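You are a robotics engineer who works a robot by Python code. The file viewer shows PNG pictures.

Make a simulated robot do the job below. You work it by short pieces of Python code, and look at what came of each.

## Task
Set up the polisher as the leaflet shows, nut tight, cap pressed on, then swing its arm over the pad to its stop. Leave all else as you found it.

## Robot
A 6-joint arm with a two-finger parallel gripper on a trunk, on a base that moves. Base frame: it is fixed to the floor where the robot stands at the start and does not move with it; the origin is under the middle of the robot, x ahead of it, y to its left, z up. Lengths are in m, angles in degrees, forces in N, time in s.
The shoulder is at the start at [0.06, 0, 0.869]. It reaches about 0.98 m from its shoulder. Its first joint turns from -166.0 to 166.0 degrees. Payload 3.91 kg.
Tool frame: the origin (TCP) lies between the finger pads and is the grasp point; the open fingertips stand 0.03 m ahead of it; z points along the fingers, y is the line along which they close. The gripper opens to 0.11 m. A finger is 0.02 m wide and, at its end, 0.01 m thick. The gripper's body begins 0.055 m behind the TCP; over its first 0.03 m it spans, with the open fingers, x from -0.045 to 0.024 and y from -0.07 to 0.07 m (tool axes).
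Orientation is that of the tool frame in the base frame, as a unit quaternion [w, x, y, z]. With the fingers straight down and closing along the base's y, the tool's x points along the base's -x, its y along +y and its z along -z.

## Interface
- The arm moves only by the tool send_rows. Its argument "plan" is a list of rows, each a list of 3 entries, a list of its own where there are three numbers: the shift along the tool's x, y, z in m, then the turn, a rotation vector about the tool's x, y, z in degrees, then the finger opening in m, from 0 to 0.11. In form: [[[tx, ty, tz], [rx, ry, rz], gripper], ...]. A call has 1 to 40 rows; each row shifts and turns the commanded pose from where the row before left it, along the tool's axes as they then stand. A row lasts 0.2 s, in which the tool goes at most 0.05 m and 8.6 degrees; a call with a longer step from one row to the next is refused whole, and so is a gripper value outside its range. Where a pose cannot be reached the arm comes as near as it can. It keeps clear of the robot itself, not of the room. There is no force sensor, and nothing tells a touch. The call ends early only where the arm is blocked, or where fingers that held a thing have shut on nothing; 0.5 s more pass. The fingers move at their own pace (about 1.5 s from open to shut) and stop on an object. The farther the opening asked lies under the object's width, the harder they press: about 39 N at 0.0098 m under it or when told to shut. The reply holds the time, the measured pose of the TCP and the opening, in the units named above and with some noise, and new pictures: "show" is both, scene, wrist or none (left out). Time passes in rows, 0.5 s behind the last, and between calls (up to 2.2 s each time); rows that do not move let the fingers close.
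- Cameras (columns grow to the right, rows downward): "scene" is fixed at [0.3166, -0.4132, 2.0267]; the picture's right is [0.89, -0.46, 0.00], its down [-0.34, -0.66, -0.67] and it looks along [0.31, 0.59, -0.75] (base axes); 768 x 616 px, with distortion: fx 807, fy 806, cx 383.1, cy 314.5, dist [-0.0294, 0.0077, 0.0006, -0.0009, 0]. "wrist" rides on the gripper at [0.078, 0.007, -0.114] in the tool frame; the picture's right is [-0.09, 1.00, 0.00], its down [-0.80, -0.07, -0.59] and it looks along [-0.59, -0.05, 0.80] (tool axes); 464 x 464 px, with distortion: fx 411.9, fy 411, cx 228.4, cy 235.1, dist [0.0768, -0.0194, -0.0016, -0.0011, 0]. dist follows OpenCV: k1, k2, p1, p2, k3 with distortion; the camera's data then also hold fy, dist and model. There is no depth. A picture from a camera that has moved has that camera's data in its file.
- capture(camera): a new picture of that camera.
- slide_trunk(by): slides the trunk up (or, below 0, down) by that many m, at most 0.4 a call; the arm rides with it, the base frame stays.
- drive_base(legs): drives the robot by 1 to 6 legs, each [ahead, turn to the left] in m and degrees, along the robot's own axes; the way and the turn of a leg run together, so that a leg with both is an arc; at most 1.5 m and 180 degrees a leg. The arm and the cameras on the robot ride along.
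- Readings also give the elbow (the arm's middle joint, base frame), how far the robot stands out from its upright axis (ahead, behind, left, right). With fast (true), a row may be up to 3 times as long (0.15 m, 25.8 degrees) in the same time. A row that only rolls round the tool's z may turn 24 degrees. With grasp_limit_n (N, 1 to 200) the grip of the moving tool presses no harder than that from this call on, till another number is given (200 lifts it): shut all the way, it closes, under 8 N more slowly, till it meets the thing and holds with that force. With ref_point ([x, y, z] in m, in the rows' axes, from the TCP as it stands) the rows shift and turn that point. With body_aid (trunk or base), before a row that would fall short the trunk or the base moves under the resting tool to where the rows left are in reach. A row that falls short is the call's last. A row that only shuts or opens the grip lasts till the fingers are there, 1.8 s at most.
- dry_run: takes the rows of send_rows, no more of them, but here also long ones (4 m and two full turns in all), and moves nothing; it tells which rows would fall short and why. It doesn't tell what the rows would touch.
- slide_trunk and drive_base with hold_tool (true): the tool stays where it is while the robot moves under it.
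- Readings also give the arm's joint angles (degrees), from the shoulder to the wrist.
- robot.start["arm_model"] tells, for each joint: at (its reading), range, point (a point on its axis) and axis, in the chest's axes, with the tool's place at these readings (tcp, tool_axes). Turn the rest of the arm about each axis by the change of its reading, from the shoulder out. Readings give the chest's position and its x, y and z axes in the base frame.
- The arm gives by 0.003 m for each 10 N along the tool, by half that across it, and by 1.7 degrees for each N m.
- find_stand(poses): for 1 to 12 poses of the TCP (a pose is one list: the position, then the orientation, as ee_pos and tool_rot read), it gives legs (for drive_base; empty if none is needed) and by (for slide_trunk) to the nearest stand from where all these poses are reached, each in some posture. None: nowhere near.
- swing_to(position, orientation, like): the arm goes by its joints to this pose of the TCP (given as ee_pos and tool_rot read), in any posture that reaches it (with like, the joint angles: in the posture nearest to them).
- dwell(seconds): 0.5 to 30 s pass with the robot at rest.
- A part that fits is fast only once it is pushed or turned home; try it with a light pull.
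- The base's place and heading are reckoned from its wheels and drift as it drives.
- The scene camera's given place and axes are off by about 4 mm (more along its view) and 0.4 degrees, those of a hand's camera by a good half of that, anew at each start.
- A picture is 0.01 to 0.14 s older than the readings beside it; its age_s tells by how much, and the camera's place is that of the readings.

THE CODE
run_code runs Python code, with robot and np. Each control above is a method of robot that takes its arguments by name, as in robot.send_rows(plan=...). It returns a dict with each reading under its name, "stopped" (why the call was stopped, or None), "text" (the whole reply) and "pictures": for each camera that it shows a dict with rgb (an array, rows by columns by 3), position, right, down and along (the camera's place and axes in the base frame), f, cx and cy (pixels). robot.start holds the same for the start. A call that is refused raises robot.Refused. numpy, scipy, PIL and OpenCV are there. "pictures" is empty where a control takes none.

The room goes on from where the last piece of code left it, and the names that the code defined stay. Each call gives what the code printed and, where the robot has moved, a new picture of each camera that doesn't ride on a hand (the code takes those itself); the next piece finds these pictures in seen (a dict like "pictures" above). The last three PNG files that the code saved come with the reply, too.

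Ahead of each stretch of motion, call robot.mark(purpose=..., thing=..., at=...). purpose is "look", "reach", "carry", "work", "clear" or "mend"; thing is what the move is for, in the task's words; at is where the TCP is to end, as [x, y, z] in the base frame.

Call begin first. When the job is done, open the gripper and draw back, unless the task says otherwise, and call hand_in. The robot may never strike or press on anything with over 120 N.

Request:
begin()

```text
The code runs in /workdir/runs/start0.
time_s: 0.0
ee_pos: [0.4488, -0.0321, 1.2333]
tool_rot: [0.0, 0.0, 1.0, 0.0]
finger_gap: 0.11
joint angles: [4.9, 3.3, 0.0, 64.8, 0.0, 111.8, -4.9]
elbow: [0.1185, -0.0006, 1.2635]
trunk travel left (down, up): [-0.294, 0.316]
robot x, y, heading: [0.004, -0.0007, -0.1]
stands out: [0.494, 0.26, 0.263, 0.263]
chest position: [-0.0001, 0.0017, 0.8685]
chest axes: [[1.0, 0.0, -0.0001], [0.0, 1.0, 0.0], [0.0001, 0.0, 1.0]]
at 0 s; pictures: scene
```

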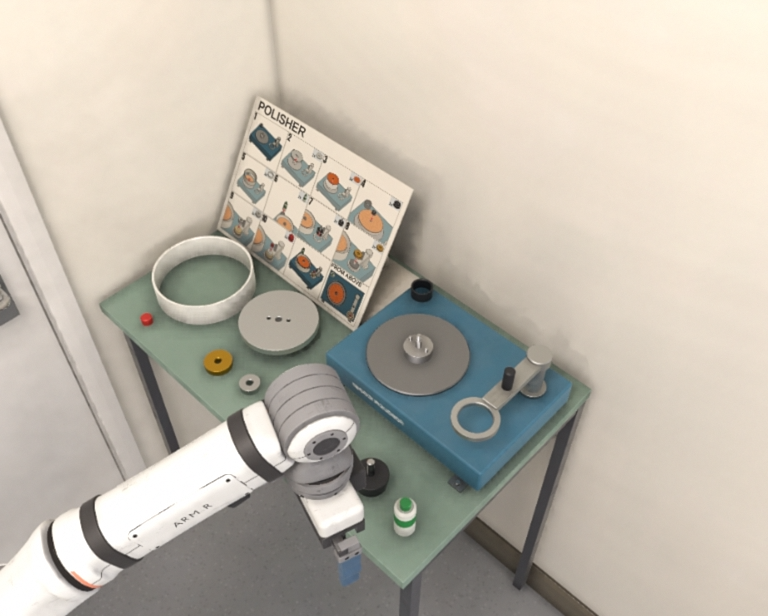

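```python
from PIL import Image
import cv2
print({k:v for k,v in robot.start.items() if k not in('pictures',)})
s=robot.capture(camera='scene'); 
print(s.keys())
p=s['pictures']['scene']; print({k:v for k,v in p.items() if k!='rgb'})
w=robot.capture(camera='wrist')['pictures']['wrist']; print({k:v for k,v in w.items() if k!='rgb'})
Image.fromarray(w['rgb']).save('w.png')
im=Image.fromarray(p['rgb'])
im.crop((200,80,430,340)).resize((1150,1300),Image.LANCZOS).save('a.png')
im.crop((90,220,610,600)).resize((1560,1140),Image.LANCZOS).save('b.png')
```

```text
{'stopped': None, 'text': 'time_s: 0.0\nee_pos: [0.4488, -0.0321, 1.2333]\ntool_rot: [0.0, 0.0, 1.0, 0.0]\nfinger_gap: 0.11\njoint angles: [4.9, 3.3, 0.0, 64.8, 0.0, 111.8, -4.9]\nelbow: [0.1185, -0.0006, 1.2635]\ntrunk travel left (down, up): [-0.294, 0.316]\nrobot x, y, heading: [0.004, -0.0007, -0.1]\nstands out: [0.494, 0.26, 0.263, 0.263]\nchest position: [-0.0001, 0.0017, 0.8685]\nchest axes: [[1.0, 0.0, -0.0001], [0.0, 1.0, 0.0], [0.0001, 0.0, 1.0]]', 'time_s': 0.0, 'ee_pos': [0.4488, -0.0321, 1.2333], 'tool_rot': [0.0, 0.0, 1.0, 0.0], 'finger_gap': 0.11, 'joint angles': [4.9, 3.3, 0.0, 64.8, 0.0, 111.8, -4.9], 'elbow': [0.1185, -0.0006, 1.2635], 'trunk travel left (down, up)': [-0.294, 0.316], 'robot x, y, heading': [0.004, -0.0007, -0.1], 'stands out': [0.494, 0.26, 0.263, 0.263], 'chest position': [-0.0001, 0.0017, 0.8685], 'chest axes': [[1.0, 0.0, -0.0001], [0.0, 1.0, 0.0], [0.0001, 0.0, 1.0]], 'arm_model': {'at': [4.86, 3.33, 0.0, 64.84, 0.0, 111.82, -4.86], 'range': [[-164.0, 164.0], [-84.0, 118.0], [0.0, 0.0], [2.0, 147.0], [-164.0, 164.0], [-115.0, 115.0], [-172.0, 172.0]], 'point': [[0.0599, 0.0, -0.1598], [0.0599, 0.0, 0.0002], [0.0669, -0.0006, 0.12], [0.1207, -0.0052, 0.3973], [0.2162, -0.0133, 0.4764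], [0.4489, -0.0331, 0.5699], [0.4489, -0.0331, 0.4999]], 'axis': [[0.0001, 0.0, -1.0], [0.0848, 0.9964, 0.0], [0.0, 0.0, 0.0], [0.0848, 0.9964, 0.0], [0.925, -0.0787, 0.3718], [0.0848, 0.9964, 0.0], [0.0, 0.0, -1.0]], 'slides': [False, False, False, False, False, False, False], 'tcp': [0.4489, -0.0331, 0.3649], 'tool_axes': [[-1.0, 0.0, 0.0], [0.0, 1.0, 0.0], [0.0, 0.0, -1.0]]}}
dict_keys(['stopped', 'text', 'taken', 'pictures'])
{'position': array([ 0.3166, -0.4132,  2.0267]), 'right': array([ 0.8871, -0.4616,  0.    ]), 'down': array([-0.3447, -0.6623, -0.6653]), 'along': array([ 0.3071,  0.5901, -0.7466]), 'f': 807.0, 'cx': 383.1, 'cy': 314.5, 'fy': 806.0, 'dist': array([-0.0294,  0.0077,  0.0006, -0.0009,  0.    ]), 'model': 'radial', 'age_s': 0.056}
{'position': array([ 0.3711, -0.0262,  1.3476]), 'right': array([ 8.800e-02,  9.961e-01, -4.000e-04]), 'down': array([ 0.8011, -0.0705,  0.5944]), 'along': array([ 0.5921, -0.0527, -0.8042]), 'f': 411.9, 'cx': 228.4, 'cy': 235.1, 'fy': 411.0, 'dist': array([ 0.0768, -0.0194, -0.0016, -0.0011,  0.    ]), 'model': 'radial', 'age_s': 0.036}
at 0 s; pictures: w.png, a.png, b.png
```

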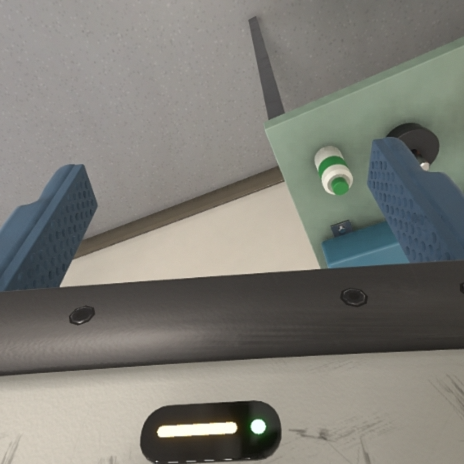

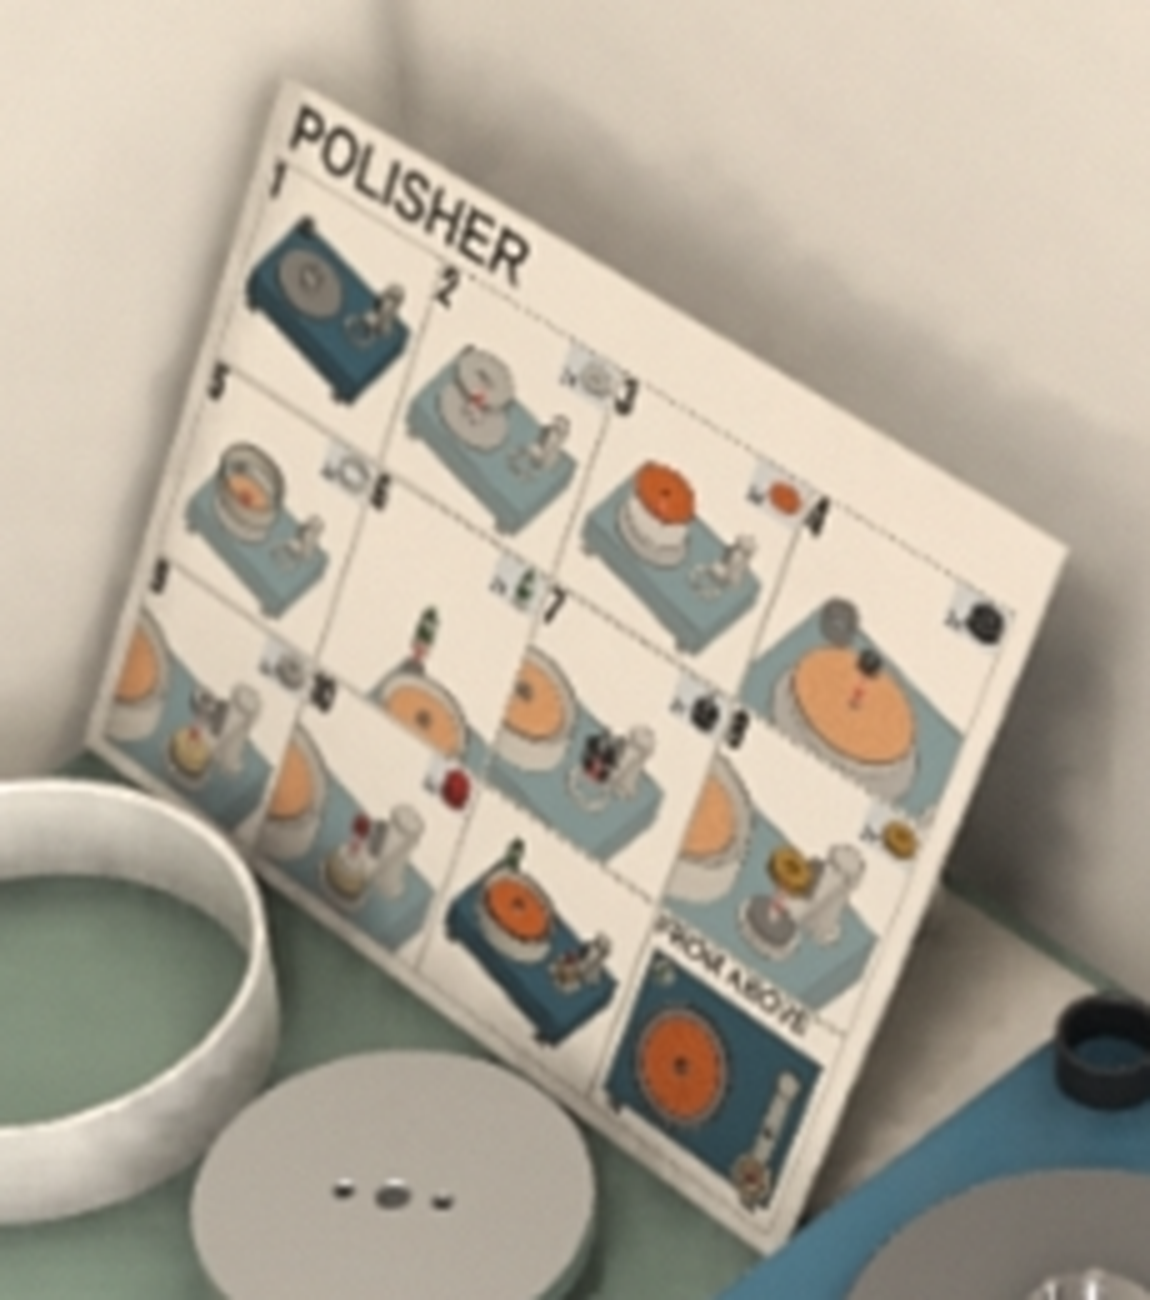

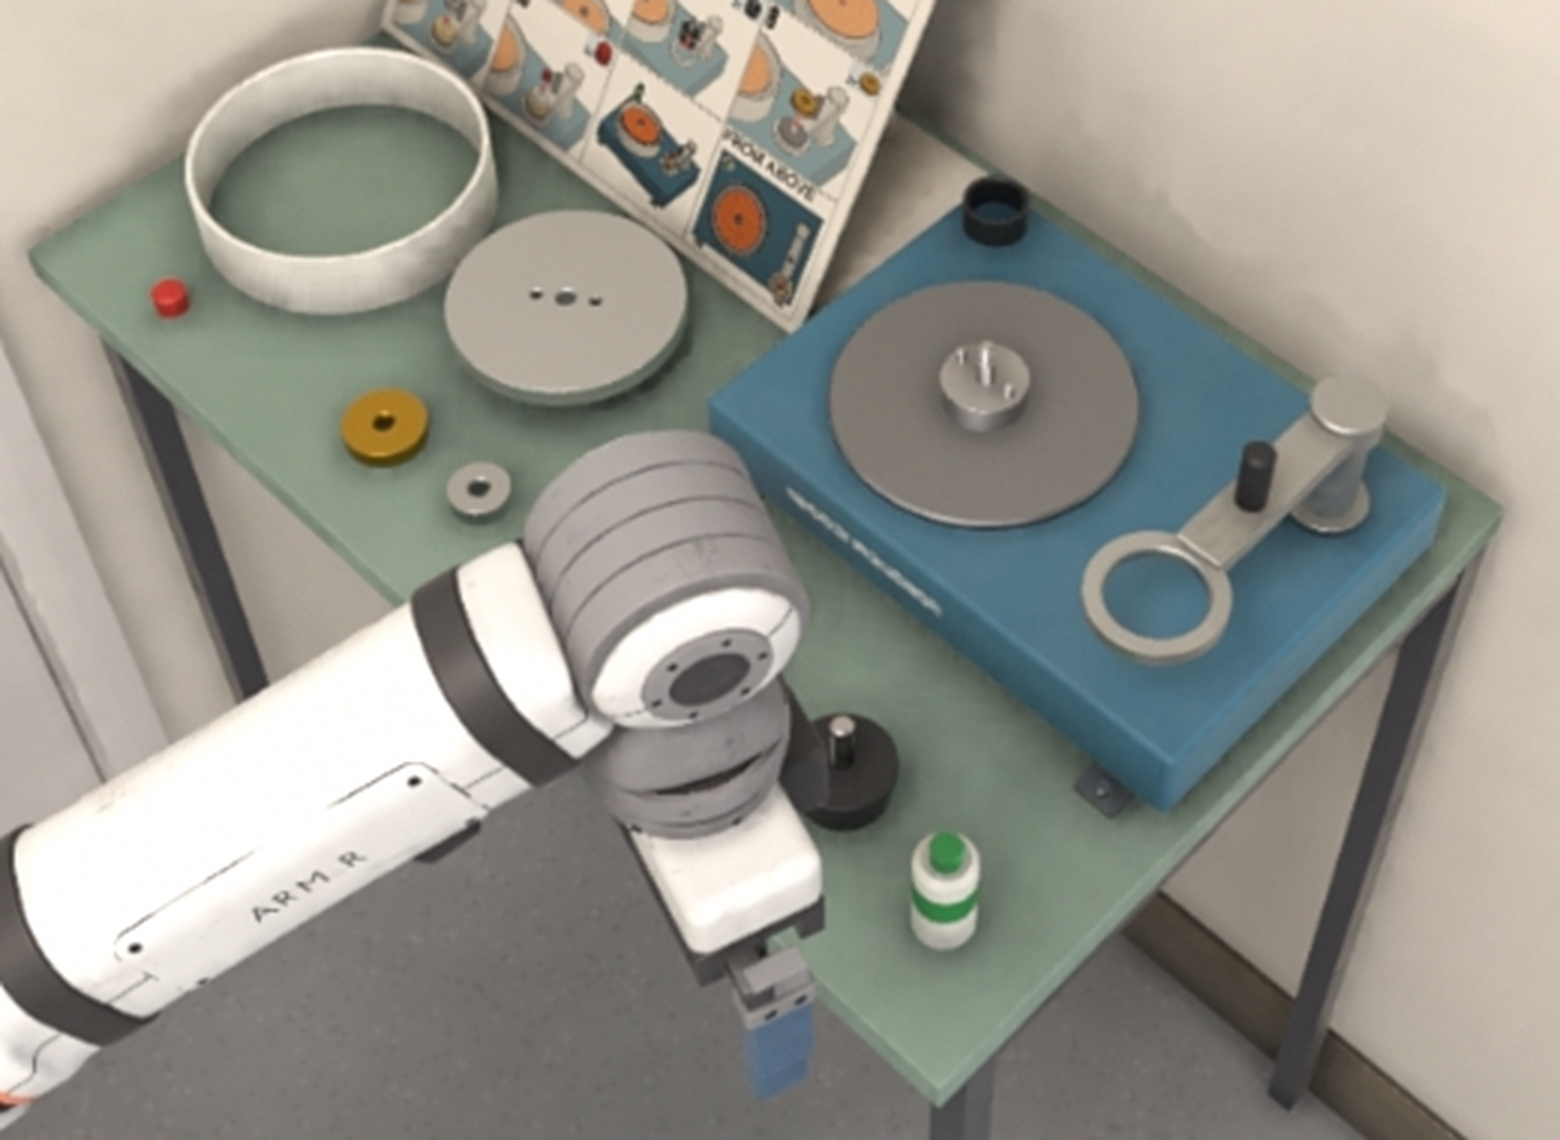

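```python
from scipy.spatial.transform import Rotation as Rot
from scipy.optimize import least_squares
np.set_printoptions(precision=4,suppress=True,linewidth=150)
def Kof(c): return np.array([[c['f'],0,c['cx']],[0,c.get('fy',c['f']),c['cy']],[0,0,1.]])
def Rof(c):
    M=np.array([c['right'],c['down'],c['along']],float).T
    u,s,vt=np.linalg.svd(M); return u@vt
def ray(c,uv):
    uv=np.array(uv,float).reshape(-1,1,2)
    n=cv2.undistortPointsIter(uv,Kof(c),np.array(c['dist'],float),None,None,(3,50,1e-9)).reshape(-1,2)
    d=np.c_[n,np.ones(len(n))]@Rof(c).T
    return d/np.linalg.norm(d,axis=1)[:,None]
def onz(c,uv,z):
    d=ray(c,uv); o=np.array(c['position']); r=o+d*((z-o[2])/d[:,2])[:,None]
    return r[0] if len(r)==1 else r
def proj(c,P):
    P=np.array(P,float).reshape(-1,3); Q=(P-np.array(c['position']))@Rof(c)
    uv,_=cv2.projectPoints(Q,np.zeros(3),np.zeros(3),Kof(c),np.array(c['dist'],float)); uv=uv.reshape(-1,2)
    return uv[0] if len(uv)==1 else uv
def tri(obs):
    A=np.zeros((3,3));b=np.zeros(3)
    for c,uv in obs:
        d=ray(c,uv)[0]; M=np.eye(3)-np.outer(d,d); A+=M; b+=M@np.array(c['position'])
    P=np.linalg.solve(A,b); return P,[np.round(proj(c,P)-uv,1) for c,uv in obs]
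def cap(cam,n=6):
    L=[robot.capture(camera=cam)['pictures'][cam] for i in range(n)]
    c=dict(L[-1]); c['rgb']=np.clip(np.mean([l['rgb'].astype(float) for l in L],0)+.5,0,255).astype(np.uint8)
    for k in('position','right','down','along'): c[k]=np.mean([l[k] for l in L],0)
    return c
from PIL import ImageDraw
def zoom(c,box,s,name,pts=None,grid=10,gain=1.0,gamma=1.0):
    x0,y0,x1,y1=box
    a=np.clip(255*(c['rgb']/255.*gain)**gamma,0,255).astype(np.uint8)
    im=Image.fromarray(a).crop(box).resize(((x1-x0)*s,(y1-y0)*s),Image.BICUBIC)
    d=ImageDraw.Draw(im)
    if grid:
        for x in range((x0//grid+1)*grid,x1,grid):
            X=(x-x0+.5)*s; d.line([X,0,X,8],fill=(255,0,0)); d.text((X+2,8),str(x),fill=(255,0,0))
        for y in range((y0//grid+1)*grid,y1,grid):
            Y=(y-y0+.5)*s; d.line([0,Y,8,Y],fill=(255,0,0)); d.text((10,Y-5),str(y),fill=(255,0,0))
    if pts is not None:
        for u,v in np.array(pts).reshape(-1,2):
            X=(u-x0+.5)*s;Y=(v-y0+.5)*s; d.ellipse([X-1.2,Y-1.2,X+1.2,Y+1.2],fill=(255,0,255))
    im.save(name)
S0=cap('scene',12); W0=cap('wrist',12)
zoom(S0,(330,440,490,600),7,'a.png'); zoom(W0,(250,90,464,280),5,'b.png')
src=np.float32([[257,96],[413.5,190],[355,331],[217,229]]); dst=np.float32([[0,0],[1500,0],[1500,1200],[0,1200]])
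Image.fromarray(cv2.warpPerspective(S0['rgb'],cv2.getPerspectiveTransform(src,dst),(1500,1200),flags=cv2.INTER_LANCZOS4)).save('c.png')
```

```text
at 0 s; pictures: a.png, b.png, c.png
```

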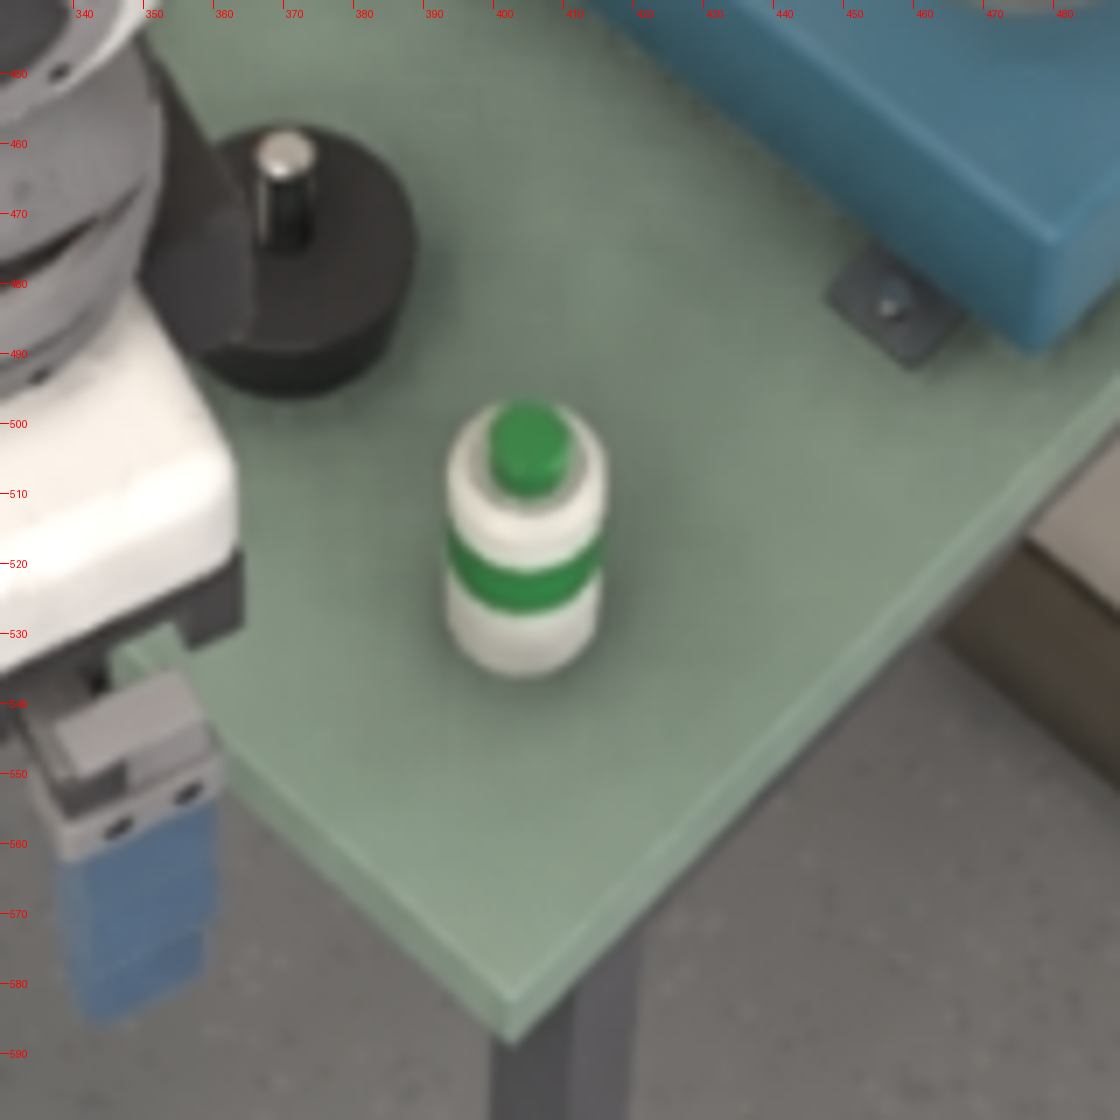

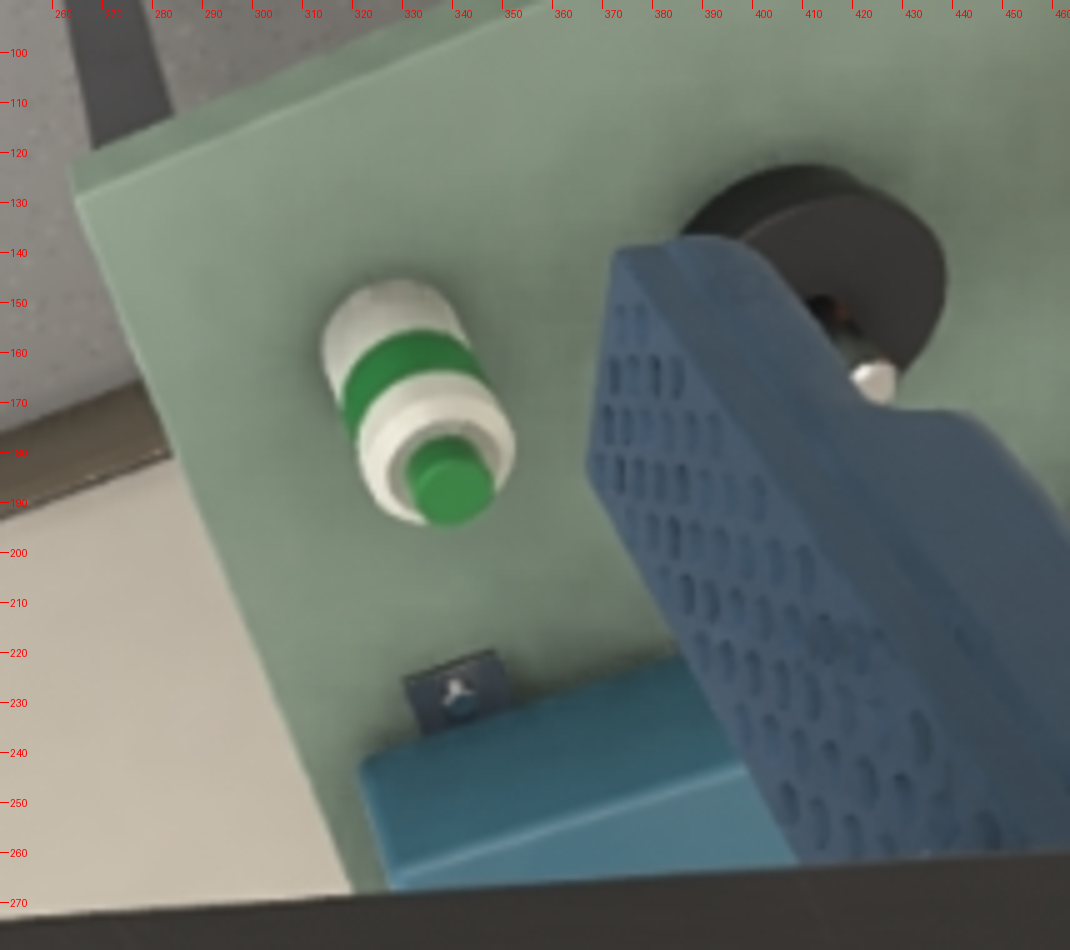

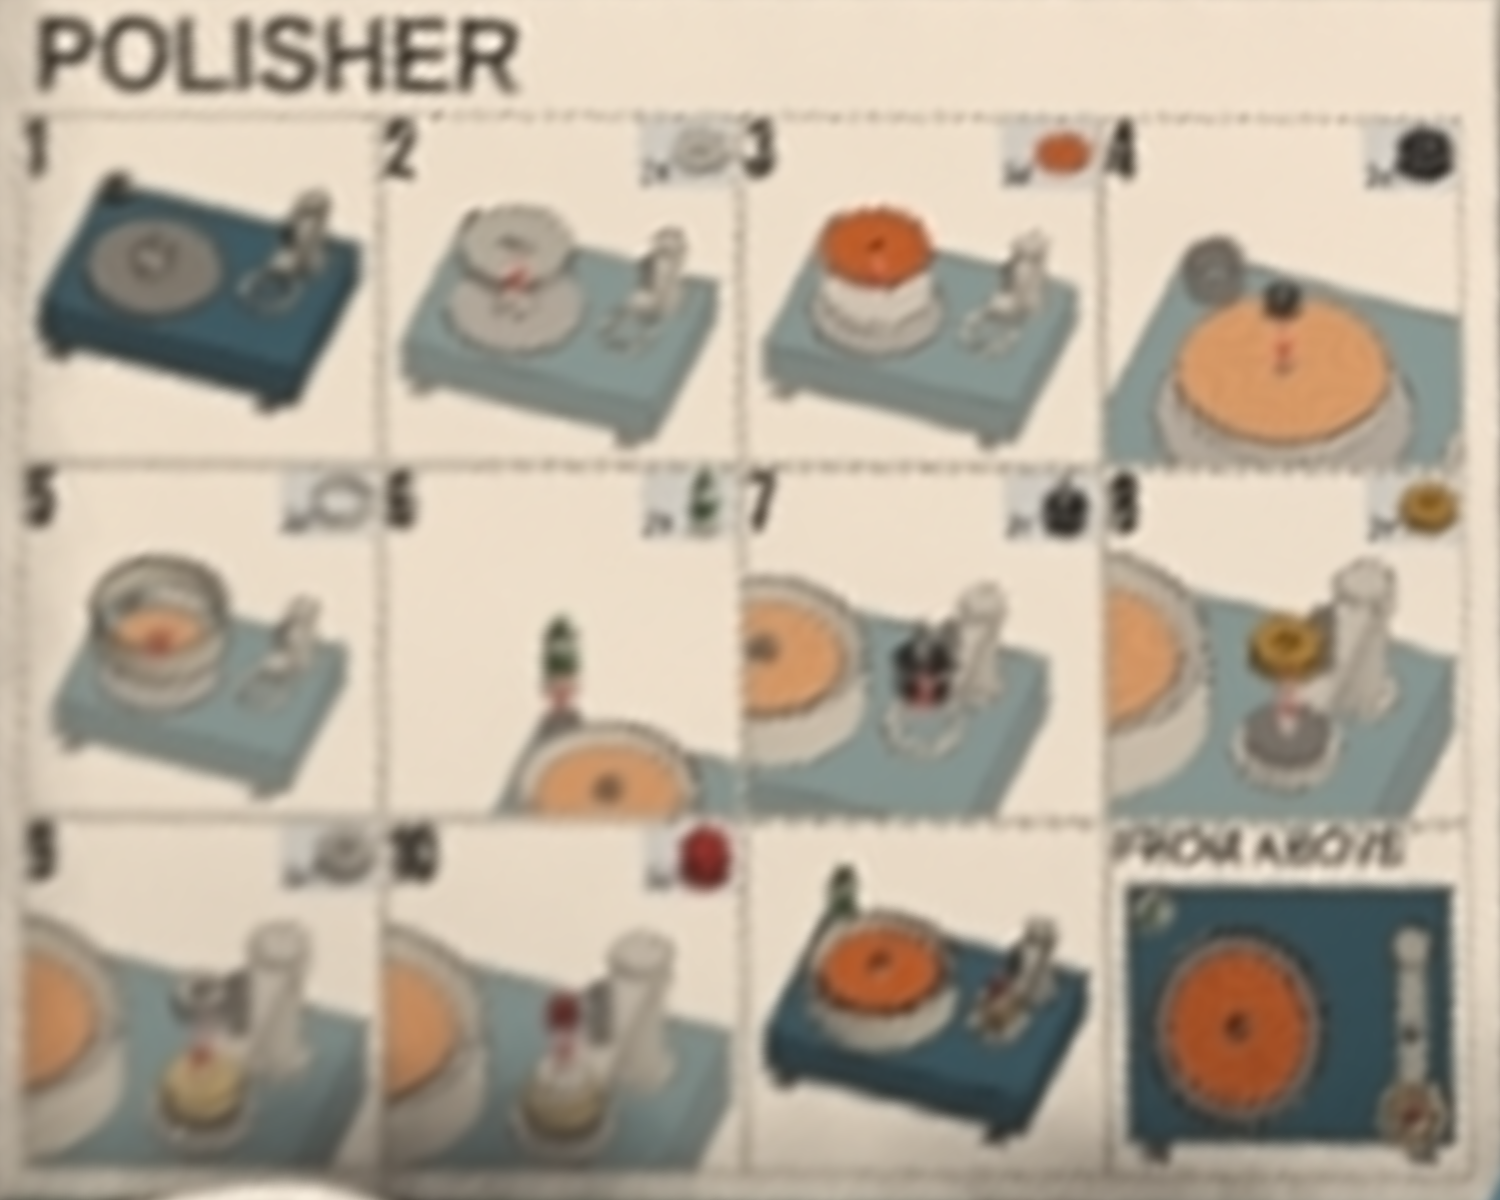

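```python
for n,a,b in [('corner',(402.5,581.5),(265,129.5)),('bottletop',(405,502.3),(339.8,187.5)),('pin',(370.3,461.5),(424.3,166)),('screw',(457.5,482.5),(341.5,229)),('basecorner',(480,473.5),(328,265))]:
    print(n,tri([(S0,a),(W0,b)]))
zoom(S0,(130,225,330,405),7,'a.png'); zoom(S0,(355,270,485,405),9,'b.png'); zoom(S0,(440,335,570,455),9,'c.png')
```

```text
corner (array([0.5612, 0.0015, 0.9001]), [array([-1.8,  3.4]), array([2.5, 4. ])])
bottletop (array([0.6079, 0.0787, 0.9627]), [array([-0.5,  5.3]), array([5.7, 4.2])])
pin (array([0.602 , 0.1748, 0.9393]), [array([1. , 5.2]), array([7.7, 2.7])])
screw (array([0.721 , 0.1066, 0.8849]), [array([0.2, 5.1]), array([5. , 3.1])])
basecorner (array([0.7418, 0.0802, 0.935 ]), [array([0.4, 5.6]), array([5.6, 3.5])])
at 0 s; pictures: a.png, b.png, c.png
```

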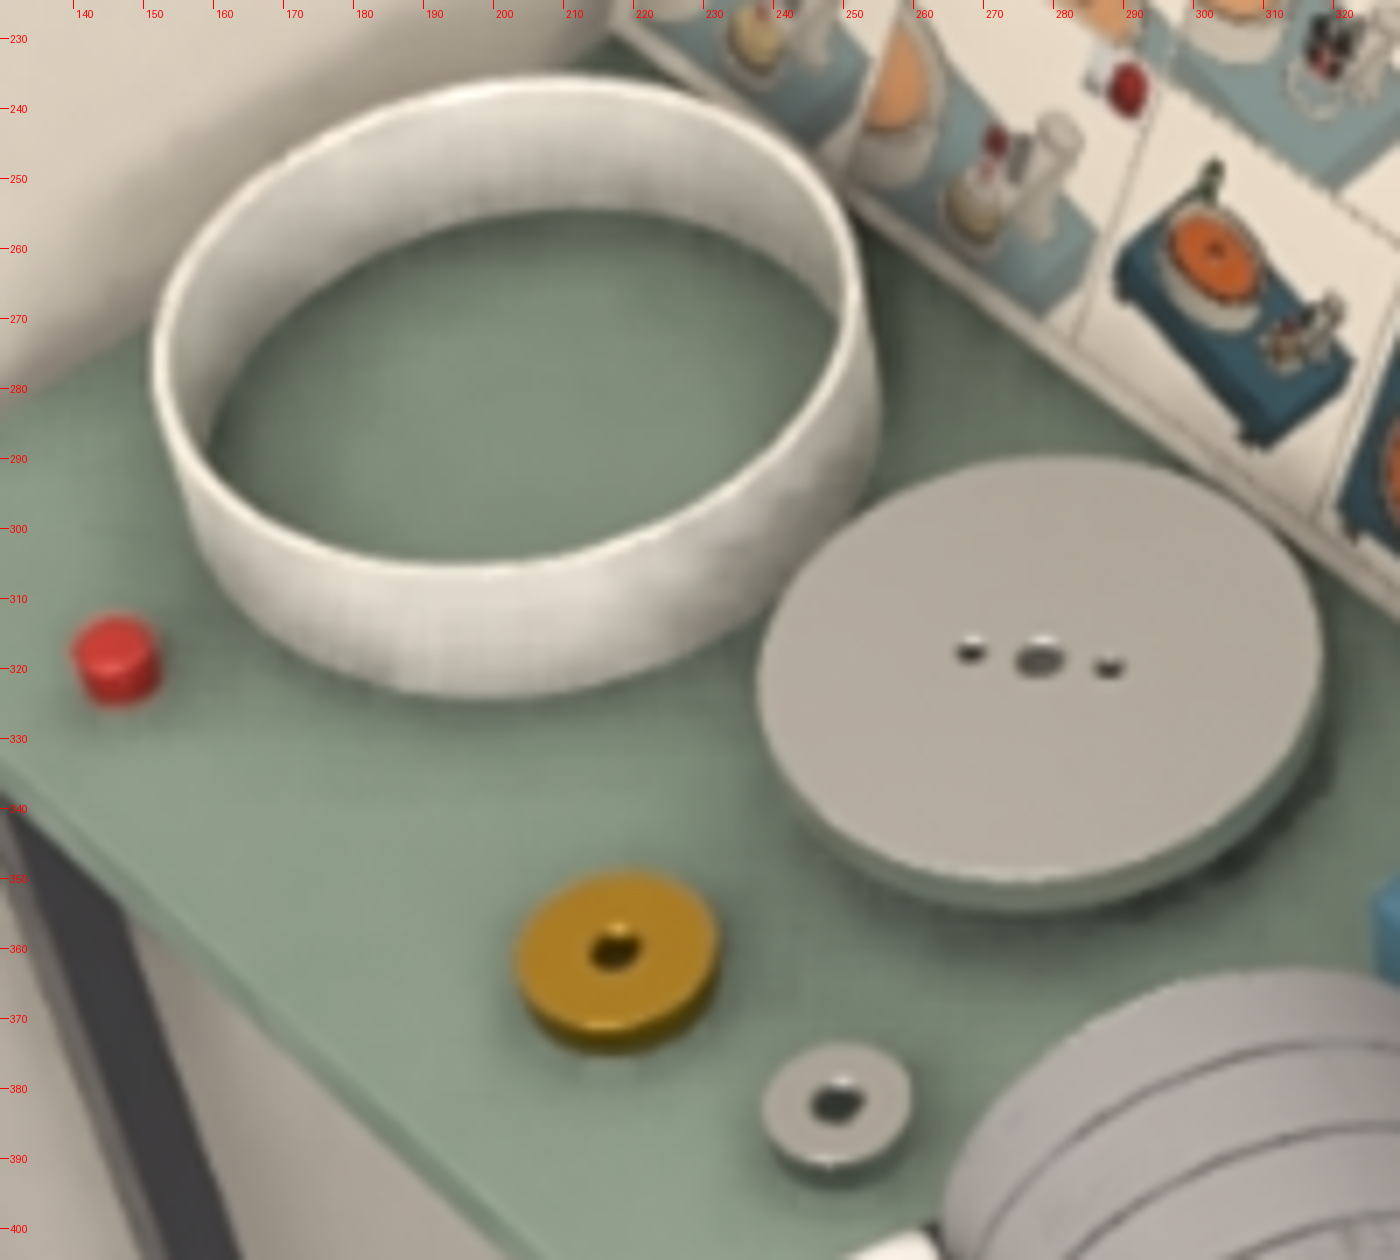

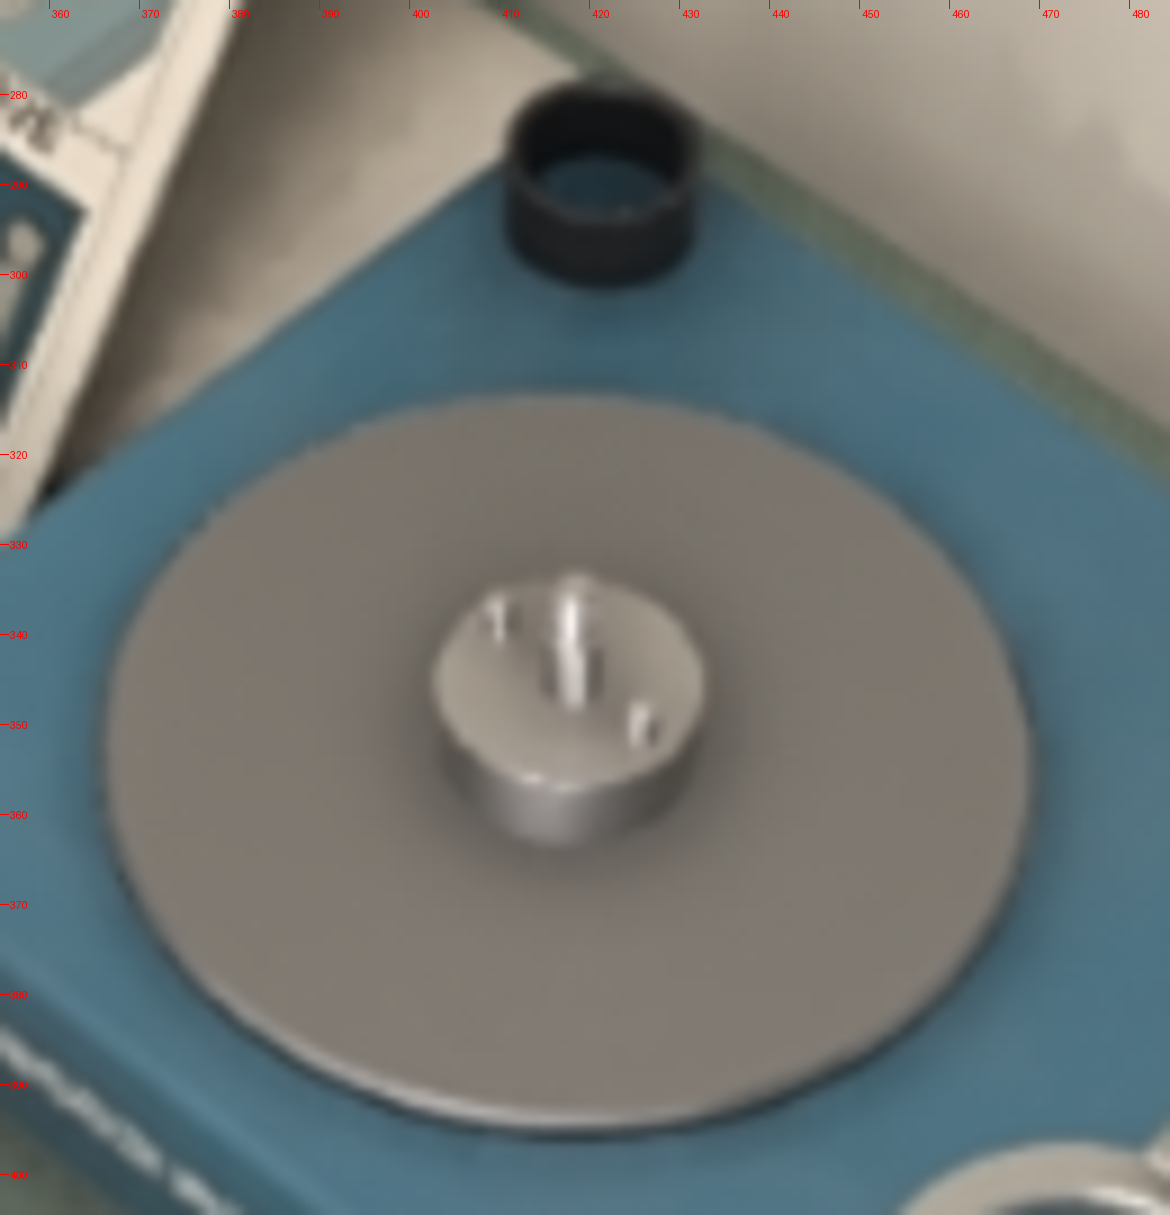

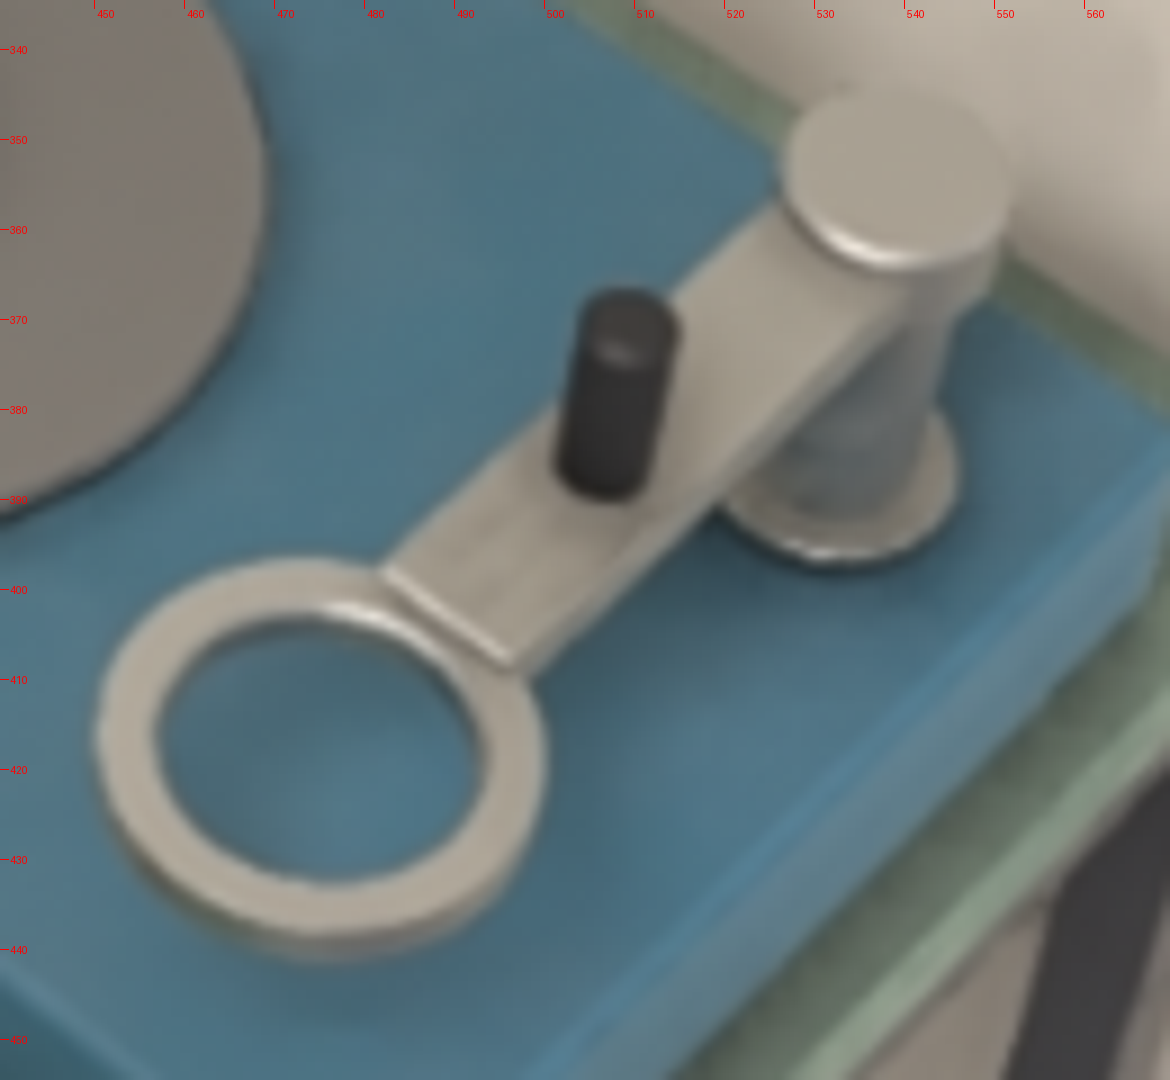

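```python
zt=0.88
for n,uv,dz in [('tcFR',(402.5,581.5),0),('tcFL',(100,305),0),('tcBR',(590.5,390),0),('platen',(278,318.5),.03),('platenL',(237.5,321),.03),('platenR',(318.5,318),.03),('h1',(268,317.5),.03),('h2',(288,319.7),.03),
 ('ring',(202,270.5),.05),('ringL',(151,276),.05),('ringR',(252,265),.05),('cap',(146,316.5),.015),('brass',(217.5,360),.012),('steel',(249,382),.012),('hub',(417.7,345.5),.08),('p1',(410,340),.08),('p2',(425.5,351),.08),('discL',(366,353),.06),('discR',(469,354),.06),('cup',(421.5,285.5),.08),('armring',(475,417.5),.13),('knob',(509,370.5),.17),('pivot',(539,354),.14),
 ('leafBL',(217,229),0),('leafBR',(355,331),0),('bFL',(327,355),.055),('bFR',(480,473.5),.055),('bBR',(571,383),.055)]:
    print(n,onz(S0,uv,zt+dz))
```

```text
tcFR [0.5703 0.0123 0.88  ]
tcFL [0.3154 0.7672 0.88  ]
tcBR [1.03   0.1665 0.88  ]
platen [0.5993 0.5502 0.91  ]
platenL [0.5307 0.579  0.91  ]
platenR [0.6661 0.5168 0.91  ]
h1 [0.5839 0.5611 0.91  ]
h2 [0.6145 0.539  0.91  ]
ring [0.5122 0.7141 0.93  ]
ringL [0.421  0.7451 0.93  ]
ringR [0.6027 0.6838 0.93  ]
cap [0.385  0.6824 0.895 ]
brass [0.4692 0.5238 0.892 ]
steel [0.5015 0.4515 0.892 ]
hub [0.7751 0.3395 0.96  ]
p1 [0.7693 0.3563 0.96  ]
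p2 [0.7809 0.3227 0.96  ]
discL [0.6961 0.3802 0.94  ]
discR [0.8531 0.2959 0.94  ]
cup [0.8505 0.4606 0.96  ]
armring [0.7618 0.1403 1.01  ]
knob [0.8361 0.1682 1.05  ]
pivot [0.9132 0.1918 1.02  ]
leafBL [0.5896 0.8687 0.88  ]
leafBR [0.7226 0.4807 0.88  ]
bFL [0.6359 0.4111 0.935 ]
bFR [0.7465 0.0888 0.935 ]
bBR [0.9755 0.1658 0.935 ]
at 0 s; pictures: none, as the robot has not moved
```

```python
S0=cap('scene',40)
zoom(S0,(225,275,345,385),11,'a.png',gamma=0.6); zoom(S0,(230,350,420,600),5,'b.png',gamma=0.7)
zoom(W0,(0,0,464,464),3,'c.png',grid=20)
```

```text
at 0 s; pictures: a.png, b.png, c.png
```

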